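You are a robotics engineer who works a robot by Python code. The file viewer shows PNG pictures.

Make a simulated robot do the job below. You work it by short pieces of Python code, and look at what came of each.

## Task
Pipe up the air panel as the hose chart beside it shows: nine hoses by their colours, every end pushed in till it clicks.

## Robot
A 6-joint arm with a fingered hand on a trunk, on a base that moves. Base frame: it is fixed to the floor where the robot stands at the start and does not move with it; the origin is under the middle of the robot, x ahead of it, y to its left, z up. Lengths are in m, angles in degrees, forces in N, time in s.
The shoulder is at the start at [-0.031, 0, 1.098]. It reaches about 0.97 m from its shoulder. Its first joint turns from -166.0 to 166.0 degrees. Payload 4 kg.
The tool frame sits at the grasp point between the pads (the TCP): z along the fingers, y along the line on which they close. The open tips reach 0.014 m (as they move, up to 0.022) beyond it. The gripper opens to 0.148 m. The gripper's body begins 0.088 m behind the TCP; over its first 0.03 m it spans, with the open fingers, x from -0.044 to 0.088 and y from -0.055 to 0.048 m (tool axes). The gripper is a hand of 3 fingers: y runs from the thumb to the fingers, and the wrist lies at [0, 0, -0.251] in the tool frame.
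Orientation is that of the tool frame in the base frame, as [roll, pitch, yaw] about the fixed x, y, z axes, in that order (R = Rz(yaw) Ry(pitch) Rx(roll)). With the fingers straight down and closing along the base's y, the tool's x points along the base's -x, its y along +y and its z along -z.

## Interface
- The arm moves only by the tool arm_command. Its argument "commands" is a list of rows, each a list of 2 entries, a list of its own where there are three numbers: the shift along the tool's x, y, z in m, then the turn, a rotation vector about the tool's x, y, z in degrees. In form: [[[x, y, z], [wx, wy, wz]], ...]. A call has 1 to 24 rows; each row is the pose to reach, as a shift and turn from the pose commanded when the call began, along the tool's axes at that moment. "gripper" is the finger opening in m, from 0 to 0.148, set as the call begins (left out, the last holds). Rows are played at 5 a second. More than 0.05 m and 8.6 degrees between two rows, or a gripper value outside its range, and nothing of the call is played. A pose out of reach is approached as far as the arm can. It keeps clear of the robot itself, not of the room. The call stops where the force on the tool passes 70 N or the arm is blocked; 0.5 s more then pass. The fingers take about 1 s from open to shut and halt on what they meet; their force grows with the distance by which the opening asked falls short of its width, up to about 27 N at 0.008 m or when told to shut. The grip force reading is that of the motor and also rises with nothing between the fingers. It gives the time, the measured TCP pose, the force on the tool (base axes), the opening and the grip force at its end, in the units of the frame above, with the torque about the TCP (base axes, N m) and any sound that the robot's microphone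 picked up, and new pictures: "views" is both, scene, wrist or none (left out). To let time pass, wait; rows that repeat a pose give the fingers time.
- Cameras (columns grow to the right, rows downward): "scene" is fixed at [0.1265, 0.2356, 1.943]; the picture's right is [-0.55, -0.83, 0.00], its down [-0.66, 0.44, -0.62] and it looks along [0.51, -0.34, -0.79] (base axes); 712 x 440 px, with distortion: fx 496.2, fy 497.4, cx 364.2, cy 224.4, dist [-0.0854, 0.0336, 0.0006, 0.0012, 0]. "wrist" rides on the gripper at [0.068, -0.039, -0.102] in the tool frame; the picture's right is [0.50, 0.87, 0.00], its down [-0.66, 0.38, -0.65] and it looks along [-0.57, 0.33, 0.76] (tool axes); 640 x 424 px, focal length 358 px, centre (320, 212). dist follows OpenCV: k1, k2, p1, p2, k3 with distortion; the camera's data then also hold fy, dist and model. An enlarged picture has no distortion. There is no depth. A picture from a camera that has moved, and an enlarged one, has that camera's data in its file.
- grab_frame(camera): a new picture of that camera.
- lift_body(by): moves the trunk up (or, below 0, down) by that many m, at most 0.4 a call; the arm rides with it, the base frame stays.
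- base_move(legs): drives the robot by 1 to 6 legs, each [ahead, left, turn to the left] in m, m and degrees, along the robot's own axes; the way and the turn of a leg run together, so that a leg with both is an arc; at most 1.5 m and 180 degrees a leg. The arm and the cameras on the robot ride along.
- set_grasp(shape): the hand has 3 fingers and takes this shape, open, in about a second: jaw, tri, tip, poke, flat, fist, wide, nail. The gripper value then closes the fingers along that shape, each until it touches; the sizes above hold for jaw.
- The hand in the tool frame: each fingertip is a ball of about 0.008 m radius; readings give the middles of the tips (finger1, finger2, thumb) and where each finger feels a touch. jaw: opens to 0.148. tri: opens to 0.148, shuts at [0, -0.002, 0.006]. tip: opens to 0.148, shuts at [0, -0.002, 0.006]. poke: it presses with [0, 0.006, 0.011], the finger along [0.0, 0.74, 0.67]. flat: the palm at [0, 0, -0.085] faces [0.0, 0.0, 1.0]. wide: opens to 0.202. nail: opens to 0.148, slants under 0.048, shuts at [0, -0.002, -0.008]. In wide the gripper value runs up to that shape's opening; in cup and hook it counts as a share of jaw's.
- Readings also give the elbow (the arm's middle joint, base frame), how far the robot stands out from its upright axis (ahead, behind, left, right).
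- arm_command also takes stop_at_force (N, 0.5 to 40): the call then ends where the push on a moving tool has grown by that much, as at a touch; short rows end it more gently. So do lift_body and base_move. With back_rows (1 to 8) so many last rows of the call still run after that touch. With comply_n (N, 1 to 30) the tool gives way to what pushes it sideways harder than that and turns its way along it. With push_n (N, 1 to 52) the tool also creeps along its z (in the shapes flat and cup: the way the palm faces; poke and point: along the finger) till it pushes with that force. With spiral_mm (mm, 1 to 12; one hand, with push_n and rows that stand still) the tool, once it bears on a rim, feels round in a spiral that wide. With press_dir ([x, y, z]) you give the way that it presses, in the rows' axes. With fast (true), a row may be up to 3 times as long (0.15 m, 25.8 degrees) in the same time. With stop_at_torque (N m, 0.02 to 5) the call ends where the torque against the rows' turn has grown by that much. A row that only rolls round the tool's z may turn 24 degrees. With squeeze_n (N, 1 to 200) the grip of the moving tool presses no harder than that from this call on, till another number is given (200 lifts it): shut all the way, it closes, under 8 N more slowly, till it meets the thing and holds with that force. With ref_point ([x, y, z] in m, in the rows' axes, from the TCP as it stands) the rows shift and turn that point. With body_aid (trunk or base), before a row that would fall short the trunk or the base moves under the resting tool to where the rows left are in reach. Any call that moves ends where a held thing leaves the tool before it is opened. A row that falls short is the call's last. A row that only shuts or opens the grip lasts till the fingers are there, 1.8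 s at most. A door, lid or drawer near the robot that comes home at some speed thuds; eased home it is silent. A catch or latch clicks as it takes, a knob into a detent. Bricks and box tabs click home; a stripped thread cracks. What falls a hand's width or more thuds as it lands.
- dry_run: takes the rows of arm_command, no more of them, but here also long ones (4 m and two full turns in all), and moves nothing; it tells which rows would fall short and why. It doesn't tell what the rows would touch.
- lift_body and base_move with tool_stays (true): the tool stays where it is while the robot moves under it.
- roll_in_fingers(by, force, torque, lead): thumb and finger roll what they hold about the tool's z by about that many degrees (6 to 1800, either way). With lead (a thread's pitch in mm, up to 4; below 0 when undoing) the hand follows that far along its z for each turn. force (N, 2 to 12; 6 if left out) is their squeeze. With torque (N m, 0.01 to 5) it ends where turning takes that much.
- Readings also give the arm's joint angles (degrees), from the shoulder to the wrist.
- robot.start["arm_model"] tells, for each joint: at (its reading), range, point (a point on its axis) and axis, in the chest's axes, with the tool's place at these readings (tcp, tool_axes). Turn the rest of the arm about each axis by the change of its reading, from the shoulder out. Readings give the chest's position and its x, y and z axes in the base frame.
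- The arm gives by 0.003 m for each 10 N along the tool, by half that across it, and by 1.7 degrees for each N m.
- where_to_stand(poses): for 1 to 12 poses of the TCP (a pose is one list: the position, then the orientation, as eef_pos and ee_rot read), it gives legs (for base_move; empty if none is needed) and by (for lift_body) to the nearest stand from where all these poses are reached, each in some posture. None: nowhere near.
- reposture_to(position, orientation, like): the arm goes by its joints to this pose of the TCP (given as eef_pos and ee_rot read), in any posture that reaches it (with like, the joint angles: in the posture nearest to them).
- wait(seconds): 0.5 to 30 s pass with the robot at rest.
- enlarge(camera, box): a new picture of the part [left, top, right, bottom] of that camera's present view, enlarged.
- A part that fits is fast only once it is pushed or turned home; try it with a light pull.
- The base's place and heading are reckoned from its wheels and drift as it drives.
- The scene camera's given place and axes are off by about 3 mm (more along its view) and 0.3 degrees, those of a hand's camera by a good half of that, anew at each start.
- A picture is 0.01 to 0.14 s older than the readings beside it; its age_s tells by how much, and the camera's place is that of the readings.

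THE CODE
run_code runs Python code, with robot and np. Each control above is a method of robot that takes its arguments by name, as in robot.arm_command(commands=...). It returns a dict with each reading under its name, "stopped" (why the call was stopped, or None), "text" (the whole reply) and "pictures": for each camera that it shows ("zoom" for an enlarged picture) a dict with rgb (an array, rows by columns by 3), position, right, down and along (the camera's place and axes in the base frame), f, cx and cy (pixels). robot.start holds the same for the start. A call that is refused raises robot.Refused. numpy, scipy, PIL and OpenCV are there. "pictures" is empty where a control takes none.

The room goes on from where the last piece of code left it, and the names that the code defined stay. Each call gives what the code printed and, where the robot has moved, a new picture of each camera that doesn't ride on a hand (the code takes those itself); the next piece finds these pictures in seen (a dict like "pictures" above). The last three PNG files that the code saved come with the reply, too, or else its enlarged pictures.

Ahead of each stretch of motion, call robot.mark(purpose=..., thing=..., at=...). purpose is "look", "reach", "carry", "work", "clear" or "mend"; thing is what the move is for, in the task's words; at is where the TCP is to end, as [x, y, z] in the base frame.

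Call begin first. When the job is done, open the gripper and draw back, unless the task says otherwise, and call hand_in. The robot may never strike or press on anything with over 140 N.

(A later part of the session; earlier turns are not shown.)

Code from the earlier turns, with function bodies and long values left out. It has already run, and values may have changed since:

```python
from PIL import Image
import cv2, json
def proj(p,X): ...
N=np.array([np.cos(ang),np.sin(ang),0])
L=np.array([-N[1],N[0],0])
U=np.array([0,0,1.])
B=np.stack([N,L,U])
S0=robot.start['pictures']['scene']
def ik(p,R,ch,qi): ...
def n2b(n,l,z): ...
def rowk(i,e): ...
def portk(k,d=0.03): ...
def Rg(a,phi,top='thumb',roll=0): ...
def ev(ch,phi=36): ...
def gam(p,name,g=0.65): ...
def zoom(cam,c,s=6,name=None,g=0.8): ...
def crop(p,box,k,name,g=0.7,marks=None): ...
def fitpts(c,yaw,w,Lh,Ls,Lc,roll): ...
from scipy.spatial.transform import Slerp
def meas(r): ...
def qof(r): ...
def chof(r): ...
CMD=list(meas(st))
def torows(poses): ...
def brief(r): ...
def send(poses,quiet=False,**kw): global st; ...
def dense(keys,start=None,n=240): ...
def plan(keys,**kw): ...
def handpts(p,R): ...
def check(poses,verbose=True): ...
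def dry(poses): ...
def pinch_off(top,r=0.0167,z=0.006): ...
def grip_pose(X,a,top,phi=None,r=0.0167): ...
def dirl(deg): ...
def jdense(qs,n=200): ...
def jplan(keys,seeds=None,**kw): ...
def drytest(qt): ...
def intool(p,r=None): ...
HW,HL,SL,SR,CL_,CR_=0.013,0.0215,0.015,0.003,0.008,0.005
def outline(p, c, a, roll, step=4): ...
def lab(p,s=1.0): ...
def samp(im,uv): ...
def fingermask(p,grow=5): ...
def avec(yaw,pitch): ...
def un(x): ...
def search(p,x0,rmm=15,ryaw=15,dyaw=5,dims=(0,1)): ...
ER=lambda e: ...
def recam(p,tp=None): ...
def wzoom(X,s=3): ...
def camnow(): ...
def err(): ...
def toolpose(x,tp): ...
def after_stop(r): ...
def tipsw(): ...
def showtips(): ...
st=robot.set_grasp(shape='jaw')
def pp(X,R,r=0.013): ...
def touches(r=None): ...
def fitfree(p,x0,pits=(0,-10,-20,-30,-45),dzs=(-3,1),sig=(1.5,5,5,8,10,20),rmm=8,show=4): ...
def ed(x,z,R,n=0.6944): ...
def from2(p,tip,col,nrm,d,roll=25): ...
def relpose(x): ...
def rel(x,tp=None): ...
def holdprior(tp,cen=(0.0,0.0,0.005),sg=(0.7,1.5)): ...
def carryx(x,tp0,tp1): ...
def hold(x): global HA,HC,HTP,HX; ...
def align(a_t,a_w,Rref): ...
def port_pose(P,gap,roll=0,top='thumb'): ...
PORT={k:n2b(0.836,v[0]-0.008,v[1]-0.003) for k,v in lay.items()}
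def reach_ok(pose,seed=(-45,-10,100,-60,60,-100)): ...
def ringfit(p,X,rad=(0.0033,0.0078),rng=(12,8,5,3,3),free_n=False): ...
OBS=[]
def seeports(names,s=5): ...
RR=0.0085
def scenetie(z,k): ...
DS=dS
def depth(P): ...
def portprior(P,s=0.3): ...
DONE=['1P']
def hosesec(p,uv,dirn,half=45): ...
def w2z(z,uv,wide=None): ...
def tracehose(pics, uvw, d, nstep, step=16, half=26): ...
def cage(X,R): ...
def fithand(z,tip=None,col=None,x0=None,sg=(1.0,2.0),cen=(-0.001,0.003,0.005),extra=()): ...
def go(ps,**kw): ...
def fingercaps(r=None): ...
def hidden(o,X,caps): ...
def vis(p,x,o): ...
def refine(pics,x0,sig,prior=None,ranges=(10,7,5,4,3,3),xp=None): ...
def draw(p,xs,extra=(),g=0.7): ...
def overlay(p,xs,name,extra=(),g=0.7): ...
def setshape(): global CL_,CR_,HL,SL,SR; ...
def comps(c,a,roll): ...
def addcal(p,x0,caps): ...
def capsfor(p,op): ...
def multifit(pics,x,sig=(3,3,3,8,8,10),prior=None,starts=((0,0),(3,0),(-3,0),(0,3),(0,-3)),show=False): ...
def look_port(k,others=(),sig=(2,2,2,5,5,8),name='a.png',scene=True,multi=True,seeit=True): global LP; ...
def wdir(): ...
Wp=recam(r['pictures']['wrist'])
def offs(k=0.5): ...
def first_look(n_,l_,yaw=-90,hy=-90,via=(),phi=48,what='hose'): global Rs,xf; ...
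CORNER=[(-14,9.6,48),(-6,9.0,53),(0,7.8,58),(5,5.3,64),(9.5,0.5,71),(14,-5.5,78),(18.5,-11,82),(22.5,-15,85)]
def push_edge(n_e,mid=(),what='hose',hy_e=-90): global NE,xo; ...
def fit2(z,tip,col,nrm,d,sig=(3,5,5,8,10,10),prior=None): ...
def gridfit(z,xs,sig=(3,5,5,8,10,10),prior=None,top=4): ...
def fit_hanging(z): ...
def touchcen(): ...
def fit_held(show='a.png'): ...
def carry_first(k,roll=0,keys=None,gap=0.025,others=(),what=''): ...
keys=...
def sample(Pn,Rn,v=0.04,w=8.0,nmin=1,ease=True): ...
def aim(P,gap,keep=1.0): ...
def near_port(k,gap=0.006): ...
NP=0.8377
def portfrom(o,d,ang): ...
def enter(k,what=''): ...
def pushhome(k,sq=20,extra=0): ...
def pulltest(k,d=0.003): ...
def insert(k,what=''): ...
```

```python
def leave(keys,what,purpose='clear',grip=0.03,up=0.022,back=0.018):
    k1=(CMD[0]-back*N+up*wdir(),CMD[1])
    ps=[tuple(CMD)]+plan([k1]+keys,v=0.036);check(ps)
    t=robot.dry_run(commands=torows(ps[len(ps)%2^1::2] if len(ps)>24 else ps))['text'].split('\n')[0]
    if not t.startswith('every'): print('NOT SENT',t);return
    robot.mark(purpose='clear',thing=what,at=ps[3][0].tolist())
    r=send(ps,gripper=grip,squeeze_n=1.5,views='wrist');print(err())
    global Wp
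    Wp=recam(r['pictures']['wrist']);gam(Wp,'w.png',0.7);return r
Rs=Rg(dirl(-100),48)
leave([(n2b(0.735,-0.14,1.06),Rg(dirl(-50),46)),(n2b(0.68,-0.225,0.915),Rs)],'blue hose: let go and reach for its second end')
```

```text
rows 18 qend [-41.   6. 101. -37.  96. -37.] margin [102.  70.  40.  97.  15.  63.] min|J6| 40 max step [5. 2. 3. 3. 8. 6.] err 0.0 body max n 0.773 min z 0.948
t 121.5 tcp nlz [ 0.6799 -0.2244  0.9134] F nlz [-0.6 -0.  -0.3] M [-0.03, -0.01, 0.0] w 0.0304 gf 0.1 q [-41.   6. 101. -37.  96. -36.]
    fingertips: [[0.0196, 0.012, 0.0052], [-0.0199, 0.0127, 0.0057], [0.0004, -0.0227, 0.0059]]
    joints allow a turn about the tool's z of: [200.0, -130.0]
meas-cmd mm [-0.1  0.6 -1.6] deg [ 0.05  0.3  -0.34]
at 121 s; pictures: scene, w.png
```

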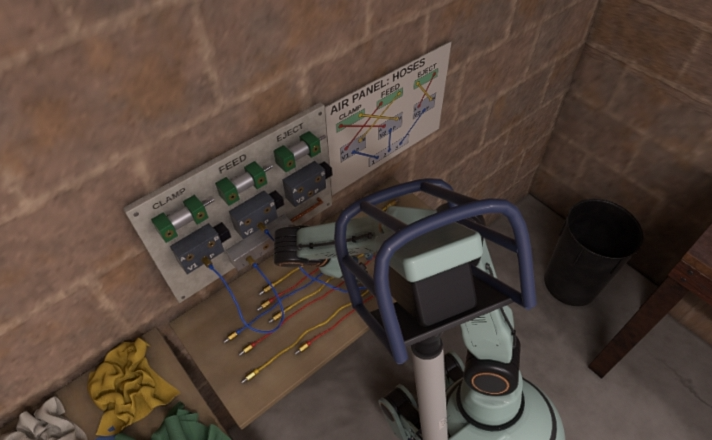

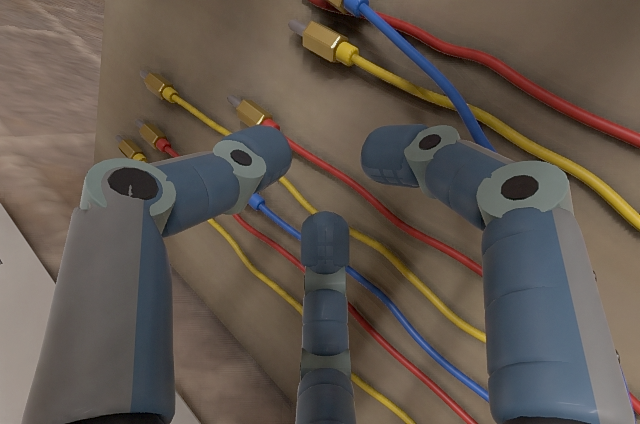

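```python
HD=0.00408
def trace(uv,d,n,step=16,half=30,s=3,name='a.png'):
    cam=camnow();out=[];uvw=np.array(uv,float);d=np.array(d,float)/np.linalg.norm(d);z=None
    for i in range(n):
        if z is None or min(*w2z(z,uvw),*(np.array([640,424])-w2z(z,uvw)))<45:
            z=recam(zoom('wrist',uvw+45*d,s))
        try: o,r0,ang,u2,d2=hosesec(z,w2z(z,uvw),d,half)
        except Exception as ex: print('lost',ex);break
        uvw=proj(cam,o+0.15*r0);X=o+r0*HD/ang;out.append(X);print(np.round(uvw),np.round(B@X*1000,1));d=d2;uvw=uvw+step*d
    overlay(Wp,[],name,out);return np.array(out)
H=trace((380,22),(0.75,0.66),10)
```

```text
[379.  23.] [ 627.1 -265.3  853.6]
[391.  34.] [ 628.4 -253.4  861.7]
[403.  44.] [ 630.4 -249.3  854.8]
[415.  55.] [ 631.9 -241.4  856.2]
[426.  66.] [ 633.5 -234.2  856.4]
[438.  77.] [ 635.  -226.8  857.8]
[449.  89.] [ 636.4 -218.5  863.5]
[458. 102.] [ 638.8 -212.5  863.2]
[467. 116.] [ 641.2 -205.9  867.4]
[475. 129.] [ 643.7 -200.   869.8]
at 121 s; pictures: a.png
```

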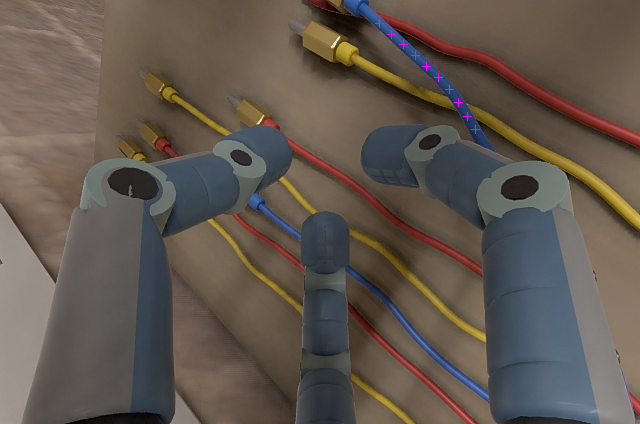

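```python
def straddle(Hs,R,via=(),what=''):
    off=offs(0.3);p,_=cage(Hs,R);p=p-off
    ps=plan(list(via)+[(p+0.022*U-0.006*R[:,2],R),(p,R)],v=0.022);check(ps)
    robot.mark(purpose='reach',thing=what,at=p.tolist())
    r=go(ps,gripper=0.03,views='wrist')
    if r is None: return
    global Wp
    print(err());Wp=recam(r['pictures']['wrist']);gam(Wp,'w.png',0.7)
def hose_in_ring():
    # the hose's 3D place near the ring centre, in the tool frame
    t,R=meas(st);z=wzoom(t+0.006*R[:,2],3.0);gam(z,'a.png',0.7);return z
Rs=Rg(dirl(-98),48)
straddle(n2b(0.6415,-0.205,0.863),Rs,what='blue hose, second end')
z=hose_in_ring()
```

```text
rows 6 qend [-46.   7. 110. -36.  90. -29.] margin [117.  89.  37. 127.  19. 136.] min|J6| 90 max step [2. 1. 2. 1. 2. 2.] err 0.0 body max n 0.756 min z 0.901
t 123.1 tcp nlz [ 0.6411 -0.1983  0.8668] F nlz [ 0.3 -0.1 -0.7] M [-0.02, -0.02, 0.0] w 0.0304 gf 0.2 q [-46.   7. 110. -36.  90. -28.]
    fingertips: [[0.0196, 0.012, 0.0052], [-0.0199, 0.0127, 0.0057], [0.0004, -0.0227, 0.0059]]
    joints allow a turn about the tool's z of: [200.0, -140.0]
meas-cmd mm [-1.   2.9 -1.1] deg [-0.21 -0.07 -0.04]
at 123 s; pictures: scene, w.png, a.png
```

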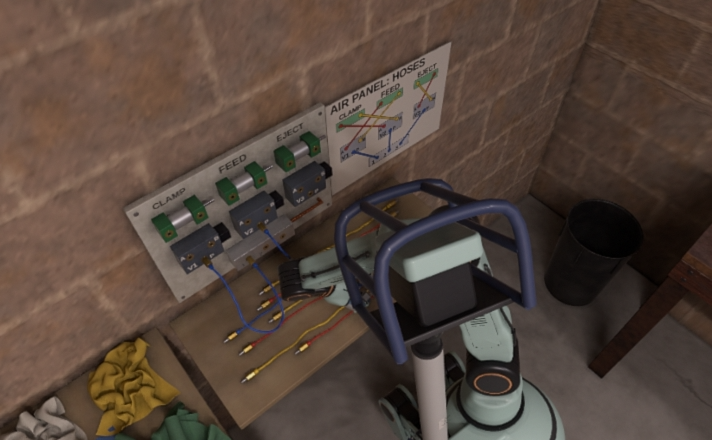

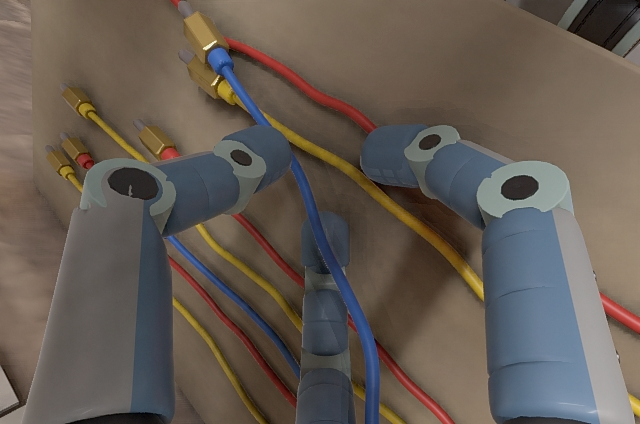

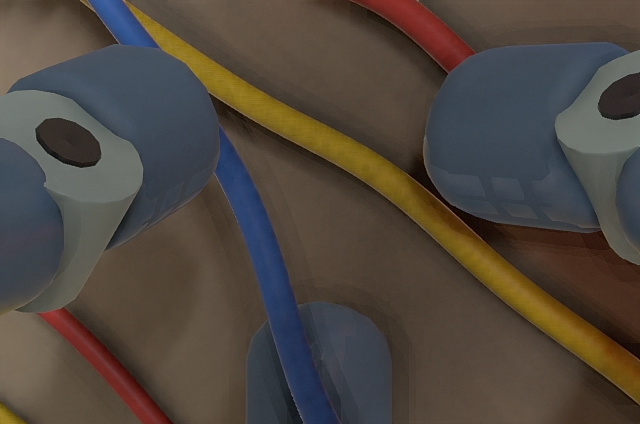

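```python
def hose_cross(z,seeds):
    t,R=meas(st);Q=[]
    for uv,d in seeds:
        o,r0,ang,u2,_=hosesec(z,uv,d,30);Q.append(R.T@(o+r0*HD/ang-t))
    Q=np.array(Q);print(np.round(Q*1000,1))
    k=np.polyfit(Q[:,2],Q[:,:2],1);c=k[0]*0.006+k[1];print('at z=6:',np.round(c*1000,1),'slope',np.round(k[0],2));return np.r_[c,0]
cx=hose_cross(z,[((242,190),(0.4,1)),((255,220),(0.4,1)),((268,260),(0.25,1)),((278,295),(0.25,1))])
```

```text
[[ -9.8  -6.7  18.1]
 [-10.1  -4.3  13.1]
 [-12.   -1.1   8.8]
 [-14.    1.7   5.2]]
at z=6: [-13.2   0.9] slope [ 0.32 -0.65]
at 123 s; pictures: none, as the robot has not moved
```

```python
t,R=meas(st);d=R@np.array([-0.010,0.0,0])
r=send([(CMD[0]+0.6*d,CMD[1]),(CMD[0]+d,CMD[1])],quiet=True)
r=send([tuple(CMD)]*2,gripper=0.005,squeeze_n=1.5);showtips()
z=hose_in_ring()
```

```text
t 125.5 tcp nlz [ 0.6505 -0.2017  0.8672] F nlz [-0.6  0.2 -0.3] M [0.01, 0.05, -0.02] w 0.0078 gf 1.9 q [-45.   8. 108. -36.  90. -30.]
    mean force: [-0.08, -0.01, 0.15]
    fingertips: [[0.009, 0.0049, 0.0049], [-0.0093, 0.0055, 0.0051], [-0.0002, -0.011, 0.0042]]
    joints allow a turn about the tool's z of: [200.0, -140.0]
tips nlz mm [[641.6, -200.1, 860.3], [659.8, -202.3, 859.7], [649.1, -212.6, 871.5]]
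at 126 s; pictures: scene, a.png
```

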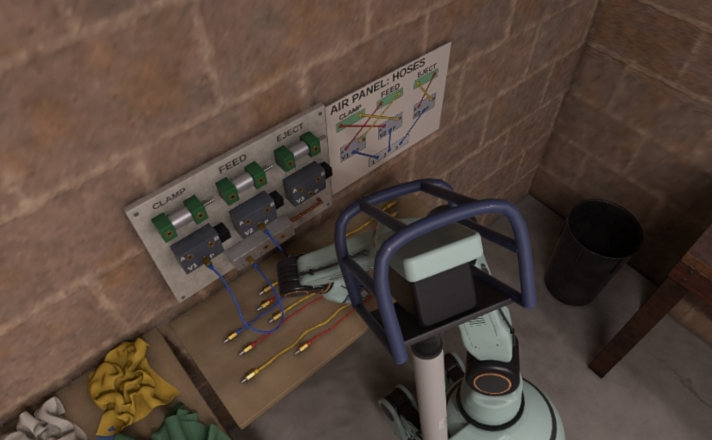

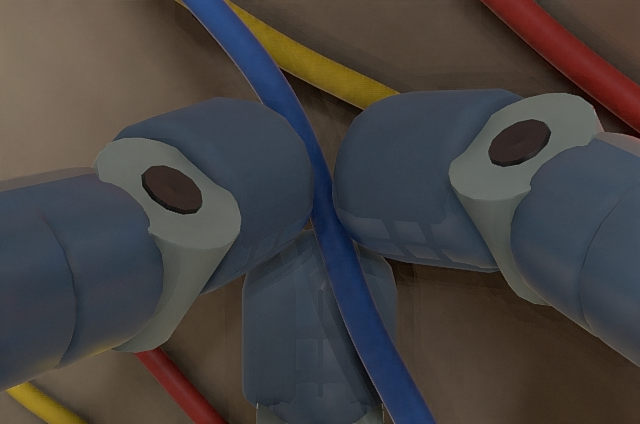

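```python
def anchor(k): return PORT[k]-0.031*N
def taut(k,D,az,z,dphi=21,dyaw=3):
    A=anchor(k);sl=np.degrees(np.arcsin((A[2]-z)/0.403));u=avec(az,-sl)
    return cage(A+D*u,Rg(dirl(az+dyaw),sl+dphi))
def slide(k,az,z,via=(),what='',**kw):
    ps=plan(list(via)+[taut(k,0.385,az,z,**kw)],v=0.022);check(ps)
    robot.mark(purpose='reach',thing=what,at=taut(k,0.403,az,z,**kw)[0].tolist())
    r=go(ps,quiet=True)
    if r is None: return
    t,R=meas(st);print('D',np.linalg.norm(t+0.006*R[:,2]-anchor(k)),'F',np.round(B@np.array(r['ft_force']),1),r['stopped'])
    r=send([taut(k,D,az,z,**kw) for D in np.arange(0.389,0.4215,0.004)],stop_at_force=3)
    t,R=meas(st);print('D',np.linalg.norm(t+0.006*R[:,2]-anchor(k)))
    z=wzoom(t+0.015*R[:,2],2.4);gam(z,'a.png',0.65);return z
z=slide('2P',-112,0.91,via=[cage(n2b(0.655,-0.25,0.905),Rg(dirl(-104),46))],what='blue hose, second end')
```

```text
rows 11 qend [-20.   1. 108. -43.  90. -45.] margin [119.  85.  39. 121.  19. 127.] min|J6| 90 max step [3. 1. 1. 1. 3. 2.] err 0.0 body max n 0.789 min z 0.91
t 126.5 tcp nlz [ 0.6535 -0.2113  0.8809] F nlz [0.1 0.2 0.3] M [-0.03, -0.01, 0.01] w 0.0078 gf 1.7 q [-44.   7. 107. -36.  93. -31.]
    fingertips: [[0.009, 0.0049, 0.0049], [-0.0093, 0.0055, 0.0051], [-0.0002, -0.011, 0.0042]]
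    joints allow a turn about the tool's z of: [200.0, -140.0]
    stopped in row 3: the held thing left the tool; the commanded pose is now the measured one
D 0.28569255842900787 F [0.1 0.2 0.3] stopped in row 3: the held thing left the tool; the commanded pose is now the measured one
Traceback (most recent call last):
  File "code95", line 14, in <module>
    z=slide('2P',-112,0.91,via=[cage(n2b(0.655,-0.25,0.905),Rg(dirl(-104),46))],what='blue hose, second end')
  File "code95", line 11, in slide
    r=send([taut(k,D,az,z,**kw) for D in np.arange(0.389,0.4215,0.004)],stop_at_force=3)
  File "code19", line 20, in send
    r=robot.arm_command(commands=torows(part),**kw); st=r
Refused: row 1 steps farther than a row can; nothing moved
at 127 s; pictures: scene
```

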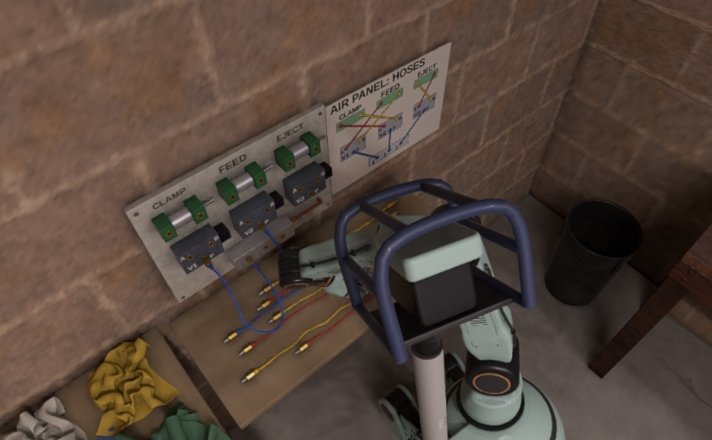

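```python
z=hose_in_ring();gam(robot.grab_frame(camera='wrist')['pictures']['wrist'],'w.png',0.7)
```

```text
at 127 s; pictures: a.png, w.png
```

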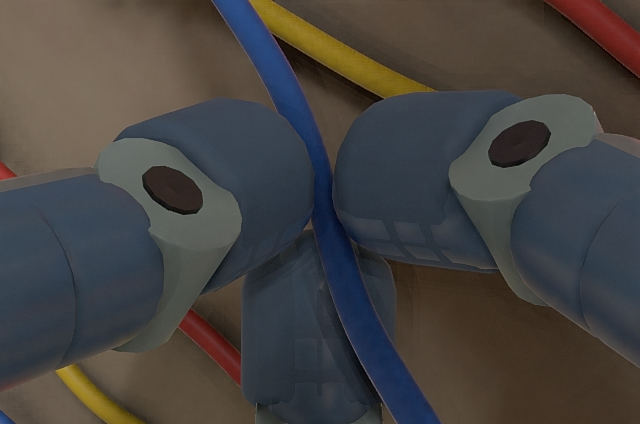

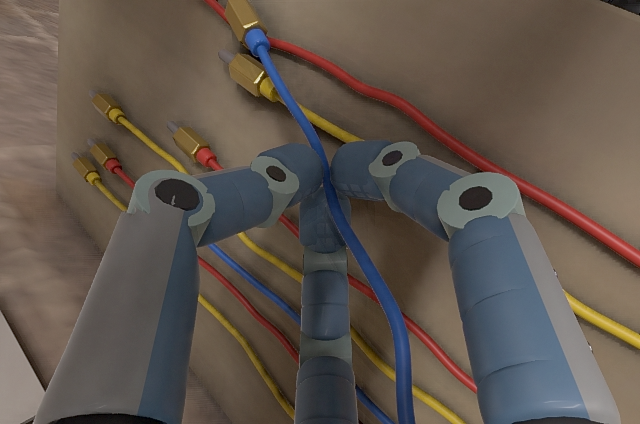

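```python
def Dnow(k):
    t,R=meas(st);return np.linalg.norm(t+0.006*R[:,2]-anchor(k))
def slide(k,az,z,via=(),what='',**kw):
    robot.mark(purpose='reach',thing=what,at=taut(k,0.403,az,z,**kw)[0].tolist())
    via=list(via)
    for it in range(4):
        via=[v for v in via if np.linalg.norm(v[0]-anchor(k))>Dnow(k)+0.012]
        ps=plan(via+[taut(k,0.385,az,z,**kw)],v=0.022);check(ps,it==0)
        r=go(ps,quiet=True)
        if r is None: return
        if not r['stopped']: break
        if 'left the tool' not in r['stopped'] or r['grasp_force']<0.6: return
    print('D',Dnow(k),'F',np.round(B@np.array(r['ft_force']),1))
    for it in range(3):
        r=send([taut(k,D,az,z,**kw) for D in np.arange(max(0.389,Dnow(k)+0.003),0.4215,0.004)],stop_at_force=3)
        if not r['stopped'] or 'left the tool' not in r['stopped'] or r['grasp_force']<0.6: break
    print('D',Dnow(k));t,R=meas(st)
    z=wzoom(t+0.015*R[:,2],2.4);gam(z,'a.png',0.65);return z
z=slide('2P',-112,0.91,via=[cage(n2b(0.655,-0.25,0.905),Rg(dirl(-104),46))],what='blue hose, second end')
```

```text
rows 10 qend [-20.   1. 108. -43.  90. -45.] margin [120.  85.  38. 121.  22. 127.] min|J6| 90 max step [3. 1. 1. 1. 0. 2.] err 0.0 body max n 0.789 min z 0.915
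D 0.384629547024897 F [0.9 2.  0.8]
t 130.8 tcp nlz [ 0.6662 -0.3948  0.9167] F nlz [1.3 3.  0.3] M [0.02, -0.04, 0.03] w 0.0077 gf 1.5 q [-18.  -0. 110. -44.  89. -45.]
    fingertips: [[0.0082, 0.0058, 0.005], [-0.0091, 0.0047, 0.0056], [-0.0002, -0.011, 0.0042]]
    touch: [[0.0047, 0.0012, 0.0093], [-0.0044, 0.0035, 0.0103], [0.0013, -0.0044, 0.0076]]
    joints allow a turn about the tool's z of: [210.0, -120.0]
    stopped in row 6: the force on the tool changed by as much as was asked; the commanded pose now lies on the row's line, as far along as the tool got
D 0.39916764365962004
at 131 s; pictures: scene, a.png
```

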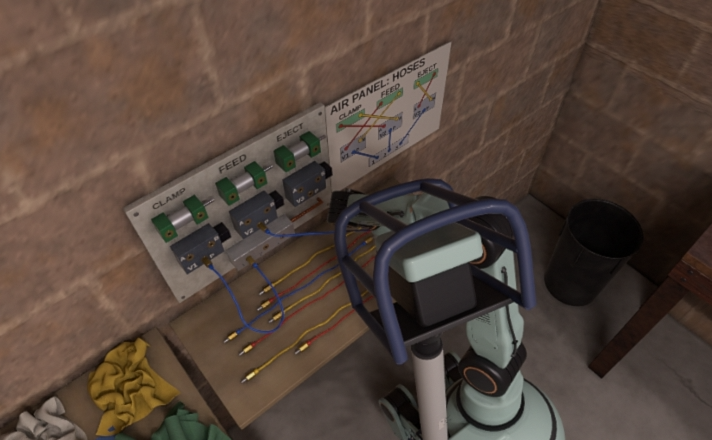

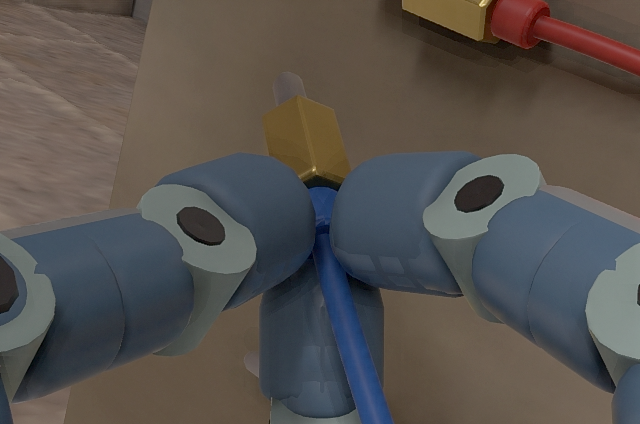

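```python
def seat(k,op=0.0095,adv=(1,2.5,4)):
    t,R=meas(st);u=t-anchor(k);u/=np.linalg.norm(u);p0=CMD[0].copy()
    r=send([(p0+d/1000*u,CMD[1]) for d in adv],gripper=op,stop_at_force=3);print('D',Dnow(k))
    t,R=meas(st);z=wzoom(t+0.015*R[:,2],2.4);gam(z,'a.png',0.65)
seat('2P')
```

```text
t 131.7 tcp nlz [ 0.6658 -0.3988  0.9145] F nlz [-0.   0.5  0.4] M [-0.01, -0.01, 0.01] w 0.0097 gf 0.0 q [-18.  -0. 110. -44.  88. -45.]
    fingertips: [[0.0122, 0.0073, 0.0054], [-0.0114, 0.0071, 0.0058], [0.0005, -0.0131, 0.0062]]
    touch: [[0.0064, 0.0032, 0.0088], [-0.0064, 0.0035, 0.0074], -]
    joints allow a turn about the tool's z of: [210.0, -120.0]
D 0.40353831089679865
at 132 s; pictures: scene, a.png
```

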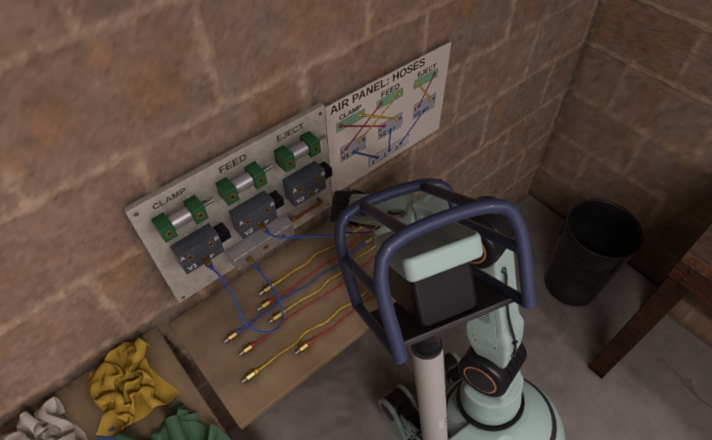

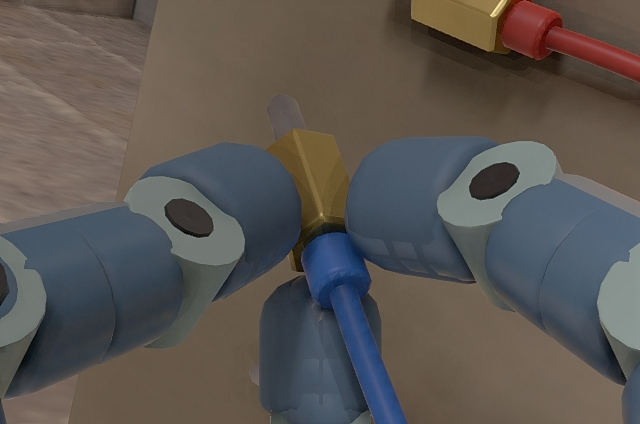

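```python
r=send([tuple(CMD)]*2,gripper=0.0,squeeze_n=10)
xh=fit_held('b.png')
def kf(n_,l_,z_,az,pit,roll=0): return (n2b(n_,l_,z_),align(HA,avec(az,pit),Rg(avec(az,0),30-pit,'thumb',roll)))
def carry(k,roll,keys,gap=0.025,others=(),what='',v=0.038):
    pre=port_pose(PORT[k],gap,roll)
    ps=plan(keys+[pre],v=v);Q=check(ps)
    t=robot.dry_run(commands=torows(ps[len(ps)%2^1::2] if len(ps)>24 else ps))['text'].split('\n')[0]
    if not t.startswith('every'): print('NOT SENT',t);print(np.round(Q[::2]));return
    robot.mark(purpose='carry',thing=what,at=port_pose(PORT[k],-0.014,roll)[0].tolist())
    r=send(ps,views='wrist');print(err())
    Wp=recam(r['pictures']['wrist']);overlay(Wp,[],'w.png',list(PORT.values()),0.7)
    if r['stopped']: return
    look_port(k,others=others,sig=(4,4,4,10,10,10),scene=False)
keys=[kf(0.685,-0.28,0.95,-85,-15),kf(0.72,-0.15,0.97,-38,-6,8)]
pre=port_pose(PORT['M2'],0.025,15);Q=check(plan(keys+[pre]));print(np.round(Q[::2]))
```

```text
t 132.6 tcp nlz [ 0.6658 -0.3986  0.9146] F nlz [0.7 0.4 0.3] M [0.03, 0.0, 0.05] w 0.0089 gf 9.9 q [-18.  -0. 110. -44.  88. -45.]
    mean force: [0.02, 0.48, 0.0]
    fingertips: [[0.0101, 0.0051, 0.0058], [-0.0099, 0.0057, 0.0051], [0.0001, -0.0087, 0.0054]]
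    touch: [[0.0054, 0.0027, 0.0069], [-0.0054, 0.0047, 0.0069], [-0.0001, -0.0034, 0.0071]]
    joints allow a turn about the tool's z of: [210.0, -120.0]
centre [-0.0009  0.0026  0.005 ]
grid 0.89 [ 658.4 -421.1  899.5 -110.5  -22.5   21.4] [0.3 0.9 1.1 0.8 0.8 2.3] 0.049
front [-0.2 -4.8 27.7] tip [ 0.2 -9.7 41.4] axis [ 0.029 -0.336  0.941] off 19.7
rows 16 qend [ -54.  -10.  134. -118.   48.  -35.] margin [101.  74.  13.  46.  19. 126.] min|J6| 48 max step [8. 1. 3. 9. 8. 3.] err 0.0 body max n 0.772 min z 0.943
[[ -18.   -0.  110.  -44.   88.  -45.]
 [ -30.   -1.  111.  -48.   93.  -44.]
 [ -43.   -0.  112.  -54.   96.  -45.]
 [ -52.   -2.  115.  -62.   93.  -46.]
 [ -59.   -4.  120.  -70.   88.  -46.]
 [ -63.   -5.  126.  -81.   81.  -46.]
 [ -63.   -7.  130.  -93.   70.  -45.]
 [ -58.  -10.  133. -108.   55.  -40.]
 [ -54.  -10.  134. -118.   48.  -35.]]
at 133 s; pictures: scene, b.png
```

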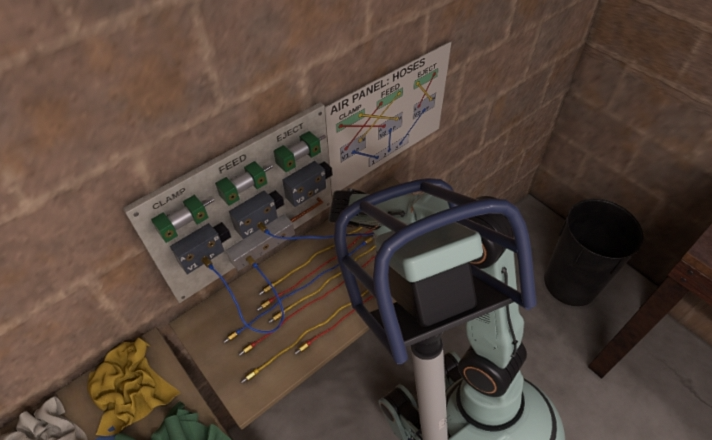

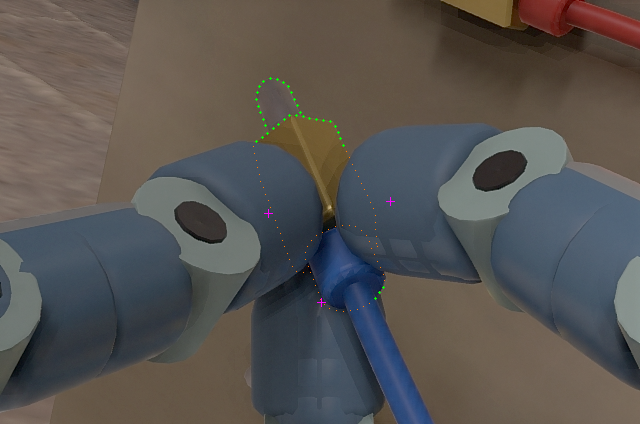

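```python
carry('M2',15,keys,others=['M3'],what='blue hose, second end to manifold 2')
```

```text
rows 16 qend [ -54.  -10.  134. -118.   48.  -35.] margin [101.  74.  13.  46.  19. 126.] min|J6| 48 max step [8. 1. 3. 9. 8. 3.] err 0.0 body max n 0.773 min z 0.942
t 136.3 tcp nlz [ 0.7724 -0.0574  0.9706] F nlz [ 0.1 -0.8 -0.8] M [-0.01, 0.0, 0.0] w 0.0055 gf 10.0 q [ -54.  -10.  134. -118.   48.  -35.]
    fingertips: [[0.0093, 0.0024, 0.0051], [-0.0103, 0.0044, 0.0052], [0.0004, -0.0047, 0.0044]]
    touch: [[0.0048, 0.0028, 0.0068], [-0.005, 0.0043, 0.0068], [0.0, -0.0003, 0.0056]]
    joints allow a turn about the tool's z of: [200.0, -130.0]
meas-cmd mm [ 2.  -0.4 -1.3] deg [-0.15  0.16 -0.32]
M2 [837.6 -53.1 968.7] r 8.5 sd 0.04 48
numpy/_core/_methods.py:222: RuntimeWarning: Degrees of freedom <= 0 for slice
  ret = _var(a, axis=axis, dtype=dtype, out=out, ddof=ddof,
numpy/_core/_methods.py:180: RuntimeWarning: invalid value encountered in divide
  arrmean = um.true_divide(arrmean, div, out=arrmean,
numpy/_core/_methods.py:214: RuntimeWarning: invalid value encountered in scalar divide
  ret = ret.dtype.type(ret / rcount)
M3 [    837.3 -155334.5   25892.5] r 157226.22 sd nan 0
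port [837.7 -53.1 968.7] tip-port [-20.7   1.8  -6.5] yaw,pitch [ 4.4 -3.6] sd [1.7 1.2 0.8 0.8 0.8 2. ] e 0.1
front [-2.3 -2.2 31.3] tip [-2.8 -6.  45.3] axis [-0.036 -0.261  0.965] off 15.3
at 136 s; pictures: scene, w.png, a.png
```

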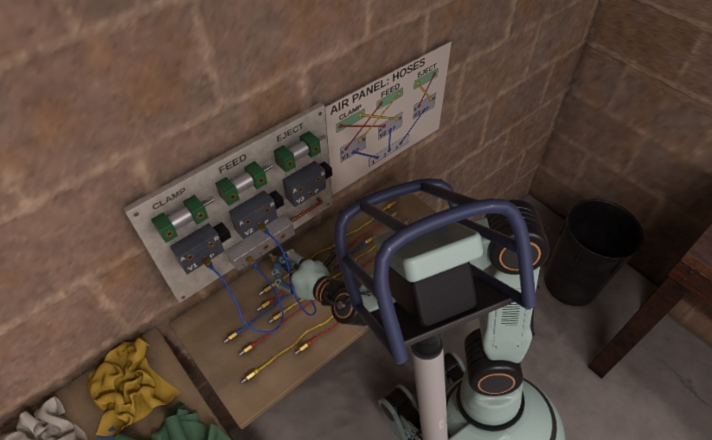

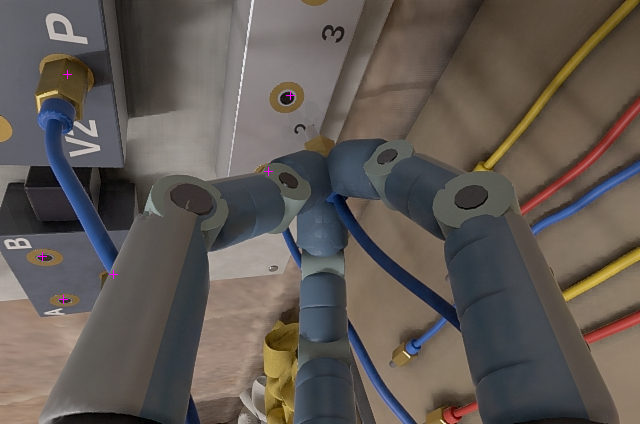

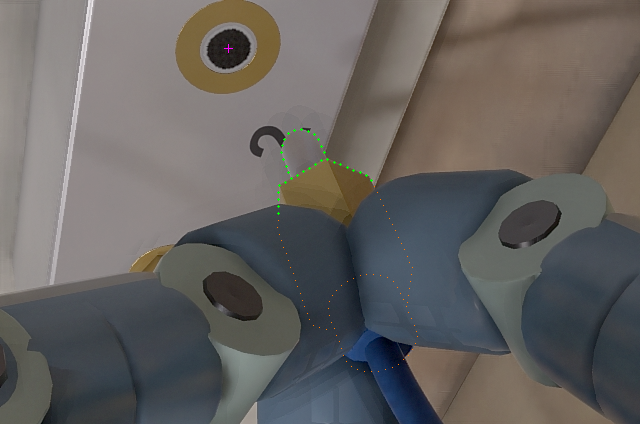

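```python
import warnings;warnings.filterwarnings('ignore')
_fc=fingercaps
def fingercaps(r=None):
    r=r or st;t,R=meas(r)
    return _fc(r)+[(t-0.11*R[:,2],t-0.125*R[:,2],0.045)]
def near_port(k,gap=0.006,scene=False):
    r=send(plan([aim(PORT[k],gap,0.35)],v=0.010,w=6),quiet=True);print(err(),'w',st['gripper_width'],'gf',st['grasp_force'],'F',st['ft_force'])
    look_port(k,scene=scene)
near_port('M2',0.007,scene=True)
```

```text
meas-cmd mm [ 1.9 -0.8 -1.9] deg [ 0.26  0.19 -0.52] w 0.0055 gf 9.6 F [0.3, 0.9, -0.5]
M2 [837.7 -55.5 968.7] r 8.46 sd 0.03 42
scene tie refused [ 0.  -1.   5.3] 0.33 46
port [837.9 -55.3 968.7] tip-port [-5.1  1.9 -1.6] yaw,pitch [-0.6  0.4] sd [1.2 0.7 0.5 0.7 0.6 1.9] e 0.047
front [-2.6 -2.  32.2] tip [-3.1 -6.  46.2] axis [-0.031 -0.27   0.962] off 15.8
at 137 s; pictures: scene, a.png
```

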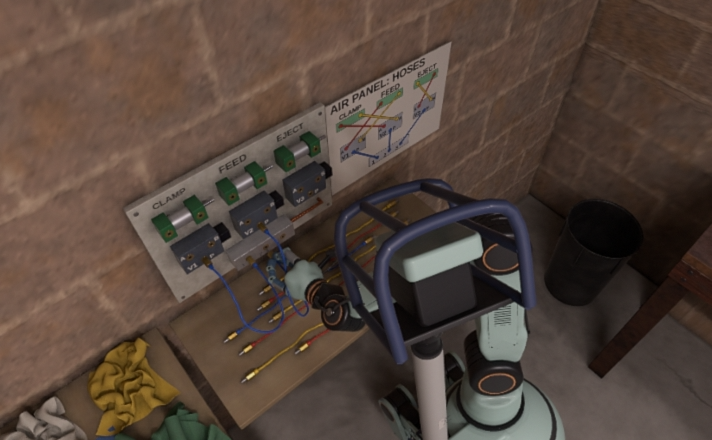

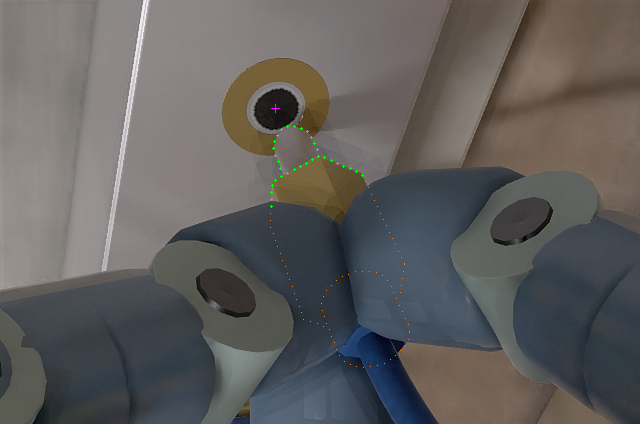

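```python
def look_port(k,others=(),sig=(2,2,2,5,5,8),name='a.png',scene=True,seeit=True,useprior=True):
    global LP
    x=carryx(HX,HTP,meas(st));c,a,_=un(x)
    if seeit:
        n0=len(OBS);o=seeports([k]+list(others))
        if len(OBS)>n0 and OBS[n0]['k']==k: PORT[k]=portfrom(*o[k][:3])
        else: print('port fit refused')
    P=PORT[k]
    z=wzoom(c-0.004*a,3.0);pics=[z]
    if scene:
        zs=zoom('scene',proj(S0,P-0.014*N),6);zs2,dS,sd,n=scenetie(zs,k)
        if sd<0.5 and n>20 and np.linalg.norm(dS-DS)<0.004: pics.append(zs2)
        else: print('scene tie refused',np.round(B@dS*1000,1),round(sd,2),n)
    pr=holdprior(meas(st),touchcen()+[-0.0017,0.0015,0],(1.2,2.5)) if useprior else None
    xj,sd,e=multifit(pics,x,sig,pr);hold(xj);c,a,_=un(xj);LP=pics
    print('port',np.round(B@P*1000,1),'tip-port',np.round(B@(c+SL*a-P)*1000,1),'yaw,pitch',np.round(xj[3:5],1),'sd',np.round(sd,1),'e',round(e,3));print(rel(xj))
    im=draw(z,[xj],[P],0.65)
    if len(pics)>1: im=np.hstack([im,cv2.resize(draw(zs2,[xj],[P],0.6)[121:321,236:476],(509,424),interpolation=cv2.INTER_CUBIC)])
    Image.fromarray(im).save(name)
look_port('M2',seeit=False,scene=False);look_port('M2',seeit=False)
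```

```text
port [837.9 -55.3 968.7] tip-port [-4.4  2.2 -1.8] yaw,pitch [-0.9  0.6] sd [1.2 0.7 0.5 0.6 0.6 2. ] e 0.044
front [-3.  -1.9 32.9] tip [-3.4 -5.9 46.9] axis [-0.027 -0.274  0.961] off 16.0
port [837.9 -55.3 968.7] tip-port [-4.7  2.1 -1.7] yaw,pitch [-0.7  0.5] sd [0.2 0.1 0.1 0.6 0.5 1.9] e 0.029
front [-2.8 -1.9 32.6] tip [-3.3 -5.9 46.6] axis [-0.029 -0.272  0.962] off 15.9
at 137 s; pictures: a.png
```

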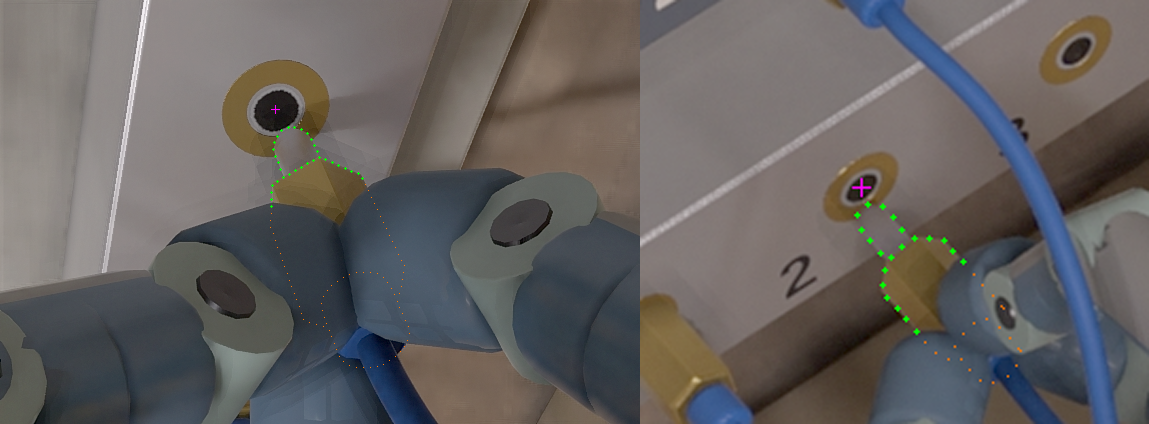

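```python
import inspect
ok=insert('M2','blue hose into manifold 2');print(ok,DONE)
z=wzoom(PORT['M2']-0.03*N,1.0);gam(z,'w.png',0.7)
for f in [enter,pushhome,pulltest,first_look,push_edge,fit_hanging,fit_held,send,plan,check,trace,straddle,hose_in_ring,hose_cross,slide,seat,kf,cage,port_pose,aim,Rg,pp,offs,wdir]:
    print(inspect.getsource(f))
```

```text
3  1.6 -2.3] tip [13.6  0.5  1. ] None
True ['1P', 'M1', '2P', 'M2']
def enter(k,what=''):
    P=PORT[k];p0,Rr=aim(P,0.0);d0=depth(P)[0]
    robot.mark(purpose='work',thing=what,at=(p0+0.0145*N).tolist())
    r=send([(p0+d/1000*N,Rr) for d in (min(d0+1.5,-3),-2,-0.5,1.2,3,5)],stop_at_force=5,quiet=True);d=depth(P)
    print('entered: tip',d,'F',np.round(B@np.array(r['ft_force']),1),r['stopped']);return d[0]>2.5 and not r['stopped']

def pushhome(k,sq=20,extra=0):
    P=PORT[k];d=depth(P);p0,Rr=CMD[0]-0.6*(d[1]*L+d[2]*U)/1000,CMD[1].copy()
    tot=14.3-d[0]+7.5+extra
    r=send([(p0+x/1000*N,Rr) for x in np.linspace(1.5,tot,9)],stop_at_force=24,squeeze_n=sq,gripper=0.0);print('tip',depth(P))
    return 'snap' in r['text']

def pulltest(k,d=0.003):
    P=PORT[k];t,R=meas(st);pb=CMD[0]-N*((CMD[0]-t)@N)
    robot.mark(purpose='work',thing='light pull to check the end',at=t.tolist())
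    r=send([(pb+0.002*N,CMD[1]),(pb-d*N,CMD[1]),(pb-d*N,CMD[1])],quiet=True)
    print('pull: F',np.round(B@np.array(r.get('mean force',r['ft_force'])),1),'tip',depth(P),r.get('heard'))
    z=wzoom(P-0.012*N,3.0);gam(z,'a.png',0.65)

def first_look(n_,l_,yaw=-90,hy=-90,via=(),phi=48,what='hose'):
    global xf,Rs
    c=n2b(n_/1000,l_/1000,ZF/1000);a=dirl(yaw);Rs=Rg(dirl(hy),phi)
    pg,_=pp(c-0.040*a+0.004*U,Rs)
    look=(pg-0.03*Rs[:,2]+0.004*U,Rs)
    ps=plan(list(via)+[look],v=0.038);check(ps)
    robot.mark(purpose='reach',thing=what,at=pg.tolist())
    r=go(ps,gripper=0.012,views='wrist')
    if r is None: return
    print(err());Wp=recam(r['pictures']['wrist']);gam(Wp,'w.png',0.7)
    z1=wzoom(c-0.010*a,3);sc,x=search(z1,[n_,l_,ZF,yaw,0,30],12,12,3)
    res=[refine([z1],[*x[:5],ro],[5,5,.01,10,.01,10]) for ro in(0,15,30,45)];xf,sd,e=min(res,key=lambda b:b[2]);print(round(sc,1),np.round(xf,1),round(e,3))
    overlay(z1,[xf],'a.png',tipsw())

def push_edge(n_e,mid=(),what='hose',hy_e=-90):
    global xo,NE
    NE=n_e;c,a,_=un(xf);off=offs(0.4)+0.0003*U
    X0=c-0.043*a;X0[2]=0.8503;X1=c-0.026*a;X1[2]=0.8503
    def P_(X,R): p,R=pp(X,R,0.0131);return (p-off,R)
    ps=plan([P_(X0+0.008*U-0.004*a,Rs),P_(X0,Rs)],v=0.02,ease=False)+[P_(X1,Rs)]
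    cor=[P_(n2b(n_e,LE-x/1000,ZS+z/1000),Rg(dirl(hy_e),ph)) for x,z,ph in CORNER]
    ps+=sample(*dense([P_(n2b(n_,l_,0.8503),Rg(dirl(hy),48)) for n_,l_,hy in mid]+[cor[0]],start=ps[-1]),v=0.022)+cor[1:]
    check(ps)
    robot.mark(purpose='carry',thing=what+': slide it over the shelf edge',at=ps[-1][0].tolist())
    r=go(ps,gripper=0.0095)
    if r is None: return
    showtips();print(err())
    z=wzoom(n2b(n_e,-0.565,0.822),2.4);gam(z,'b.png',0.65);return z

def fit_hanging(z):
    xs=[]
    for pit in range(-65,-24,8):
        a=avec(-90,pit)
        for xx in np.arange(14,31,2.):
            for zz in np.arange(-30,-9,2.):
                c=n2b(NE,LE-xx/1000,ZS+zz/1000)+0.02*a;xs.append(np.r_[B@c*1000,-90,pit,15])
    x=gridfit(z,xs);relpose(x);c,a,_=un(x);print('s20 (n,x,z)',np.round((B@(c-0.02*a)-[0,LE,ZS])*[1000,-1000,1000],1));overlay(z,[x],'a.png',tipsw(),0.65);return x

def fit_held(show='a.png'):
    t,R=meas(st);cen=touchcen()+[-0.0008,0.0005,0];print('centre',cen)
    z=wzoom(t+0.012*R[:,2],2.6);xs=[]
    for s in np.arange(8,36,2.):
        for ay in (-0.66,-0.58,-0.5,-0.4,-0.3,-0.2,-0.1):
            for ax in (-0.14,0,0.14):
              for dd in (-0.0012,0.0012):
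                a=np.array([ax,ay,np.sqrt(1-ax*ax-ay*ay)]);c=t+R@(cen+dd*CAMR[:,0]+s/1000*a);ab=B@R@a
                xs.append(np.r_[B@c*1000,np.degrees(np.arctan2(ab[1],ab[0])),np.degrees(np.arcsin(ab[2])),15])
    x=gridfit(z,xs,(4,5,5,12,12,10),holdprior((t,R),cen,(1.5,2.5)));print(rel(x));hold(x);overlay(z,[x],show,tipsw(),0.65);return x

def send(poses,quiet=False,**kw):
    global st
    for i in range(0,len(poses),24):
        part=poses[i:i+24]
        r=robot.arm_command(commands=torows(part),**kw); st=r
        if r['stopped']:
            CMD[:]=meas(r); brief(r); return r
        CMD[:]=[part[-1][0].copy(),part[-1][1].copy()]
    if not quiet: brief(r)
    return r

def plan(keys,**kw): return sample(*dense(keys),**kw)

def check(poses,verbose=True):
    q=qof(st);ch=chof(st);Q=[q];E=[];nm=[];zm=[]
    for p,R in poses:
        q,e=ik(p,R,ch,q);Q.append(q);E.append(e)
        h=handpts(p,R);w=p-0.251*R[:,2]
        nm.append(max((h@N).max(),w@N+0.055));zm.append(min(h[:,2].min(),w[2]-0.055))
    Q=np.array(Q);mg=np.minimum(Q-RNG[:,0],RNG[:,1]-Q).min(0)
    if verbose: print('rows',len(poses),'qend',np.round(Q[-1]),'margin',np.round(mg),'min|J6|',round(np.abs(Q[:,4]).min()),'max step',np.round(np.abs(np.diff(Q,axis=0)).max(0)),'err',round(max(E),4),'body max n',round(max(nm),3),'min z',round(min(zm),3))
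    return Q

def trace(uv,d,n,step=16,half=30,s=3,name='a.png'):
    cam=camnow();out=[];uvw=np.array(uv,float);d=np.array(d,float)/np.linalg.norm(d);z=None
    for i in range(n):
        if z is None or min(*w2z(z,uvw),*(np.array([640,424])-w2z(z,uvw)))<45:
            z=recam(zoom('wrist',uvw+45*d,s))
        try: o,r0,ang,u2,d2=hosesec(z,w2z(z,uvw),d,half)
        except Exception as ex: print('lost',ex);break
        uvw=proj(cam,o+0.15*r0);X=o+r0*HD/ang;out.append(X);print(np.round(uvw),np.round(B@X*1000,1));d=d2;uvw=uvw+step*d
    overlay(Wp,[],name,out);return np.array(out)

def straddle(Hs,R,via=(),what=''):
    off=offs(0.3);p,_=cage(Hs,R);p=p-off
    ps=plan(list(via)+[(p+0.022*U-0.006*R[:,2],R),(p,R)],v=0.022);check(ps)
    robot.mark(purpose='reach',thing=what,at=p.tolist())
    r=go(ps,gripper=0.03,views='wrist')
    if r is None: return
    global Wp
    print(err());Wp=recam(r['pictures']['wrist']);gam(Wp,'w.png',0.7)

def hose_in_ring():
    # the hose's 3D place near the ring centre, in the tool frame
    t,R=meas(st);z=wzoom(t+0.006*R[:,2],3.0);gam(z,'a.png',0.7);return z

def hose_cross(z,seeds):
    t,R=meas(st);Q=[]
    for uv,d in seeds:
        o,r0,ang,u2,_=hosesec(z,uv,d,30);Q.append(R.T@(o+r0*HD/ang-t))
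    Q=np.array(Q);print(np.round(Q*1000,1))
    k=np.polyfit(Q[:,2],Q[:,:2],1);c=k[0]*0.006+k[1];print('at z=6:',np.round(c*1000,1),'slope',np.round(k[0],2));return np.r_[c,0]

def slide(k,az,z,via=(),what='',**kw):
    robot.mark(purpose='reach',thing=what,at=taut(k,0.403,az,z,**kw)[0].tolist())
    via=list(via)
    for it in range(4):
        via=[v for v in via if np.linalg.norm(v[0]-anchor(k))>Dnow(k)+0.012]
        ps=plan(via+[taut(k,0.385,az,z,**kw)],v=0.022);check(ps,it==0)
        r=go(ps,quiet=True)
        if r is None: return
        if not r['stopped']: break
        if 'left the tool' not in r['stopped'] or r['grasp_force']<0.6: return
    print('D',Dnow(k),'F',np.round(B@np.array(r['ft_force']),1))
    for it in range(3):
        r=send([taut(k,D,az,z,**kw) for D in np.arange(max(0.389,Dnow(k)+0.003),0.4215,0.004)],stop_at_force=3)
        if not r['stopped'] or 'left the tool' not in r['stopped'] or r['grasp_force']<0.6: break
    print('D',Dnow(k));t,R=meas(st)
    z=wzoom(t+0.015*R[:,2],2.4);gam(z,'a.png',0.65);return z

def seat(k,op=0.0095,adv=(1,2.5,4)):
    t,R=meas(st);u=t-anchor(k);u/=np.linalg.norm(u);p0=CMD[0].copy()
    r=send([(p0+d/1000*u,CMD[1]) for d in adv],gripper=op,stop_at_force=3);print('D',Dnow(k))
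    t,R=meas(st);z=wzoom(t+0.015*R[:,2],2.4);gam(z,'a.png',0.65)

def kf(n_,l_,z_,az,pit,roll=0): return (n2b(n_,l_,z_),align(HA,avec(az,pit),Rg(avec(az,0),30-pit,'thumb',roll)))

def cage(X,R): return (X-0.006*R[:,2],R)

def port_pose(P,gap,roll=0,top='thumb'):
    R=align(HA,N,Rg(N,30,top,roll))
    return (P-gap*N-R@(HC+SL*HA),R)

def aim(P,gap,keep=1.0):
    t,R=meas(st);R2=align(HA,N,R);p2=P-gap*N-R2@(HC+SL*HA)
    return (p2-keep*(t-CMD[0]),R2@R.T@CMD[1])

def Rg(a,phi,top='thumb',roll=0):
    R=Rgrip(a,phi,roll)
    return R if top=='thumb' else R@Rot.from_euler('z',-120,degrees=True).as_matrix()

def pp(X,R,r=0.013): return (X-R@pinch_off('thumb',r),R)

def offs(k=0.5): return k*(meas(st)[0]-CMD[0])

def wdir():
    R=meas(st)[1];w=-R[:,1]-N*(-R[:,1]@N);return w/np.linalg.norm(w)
at 142 s; pictures: scene, a.png, w.png
```

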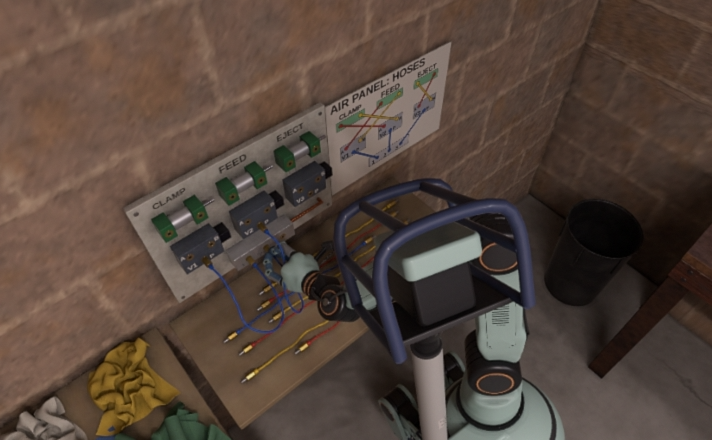

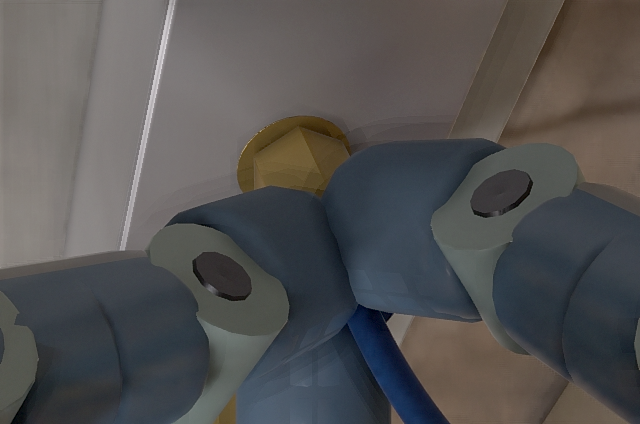

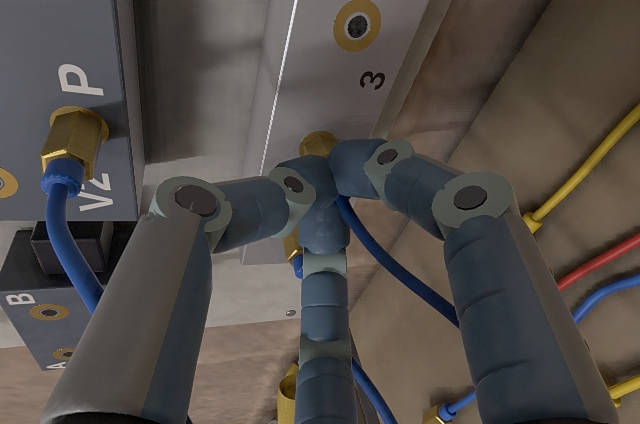

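```python
zs=zoom('scene',proj(S0,n2b(0.74,-0.04,0.96)),4);gam(zs,'a.png',0.7)
t,R=meas(st);print(np.round(B@t*1000),np.round(B@R,2));print(st['text'][:1500])
print(CORNER)
```

```text
[805. -59. 976.] [[-0.02 -0.27  0.96]
 [-0.97  0.25  0.05]
 [-0.25 -0.93 -0.27]]
clock: 141.5
eef_pos: [0.806, 0.0415, 0.9759]
ee_rot: [-106.2, 14.7, -84.0]
ft_force: [4.1, 2.1, -2.3]
moment: [0.0, 0.04, 0.06]
gripper_width: 0.0049
grasp_force: 20.0
shape: jaw
fingertips: [[0.0086, 0.003, 0.0055], [-0.009, 0.0046, 0.005], [-0.0006, -0.0037, 0.0028]]
touch: [[0.0042, 0.0056, 0.0103], [-0.0068, 0.0065, 0.0129], [0.0013, 0.001, 0.0034]]
joint angles: [-51.9, -5.2, 0.0, 129.4, -119.7, 51.0, -33.0]
elbow: [0.4242, -0.2448, 1.2451]
joints allow a turn about the tool's z of: [200.0, -140.0]
trunk travel left (down, up): [-0.039, 0.278]
robot x, y, heading: [0.3501, -0.2443, 0.4]
stands out: [0.475, 0.312, 0.351, 0.26]
chest position: [0.304, -0.248, 0.8896]
chest axes: [[0.9707, 0.0076, -0.24], [-0.0079, 1.0, -0.0003], [0.24, 0.0022, 0.9708]]
stops so far: 1
[(-14, 9.6, 48), (-6, 9.0, 53), (0, 7.8, 58), (5, 5.3, 64), (9.5, 0.5, 71), (14, -5.5, 78), (18.5, -11, 82), (22.5, -15, 85)]
at 142 s; pictures: a.png
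```

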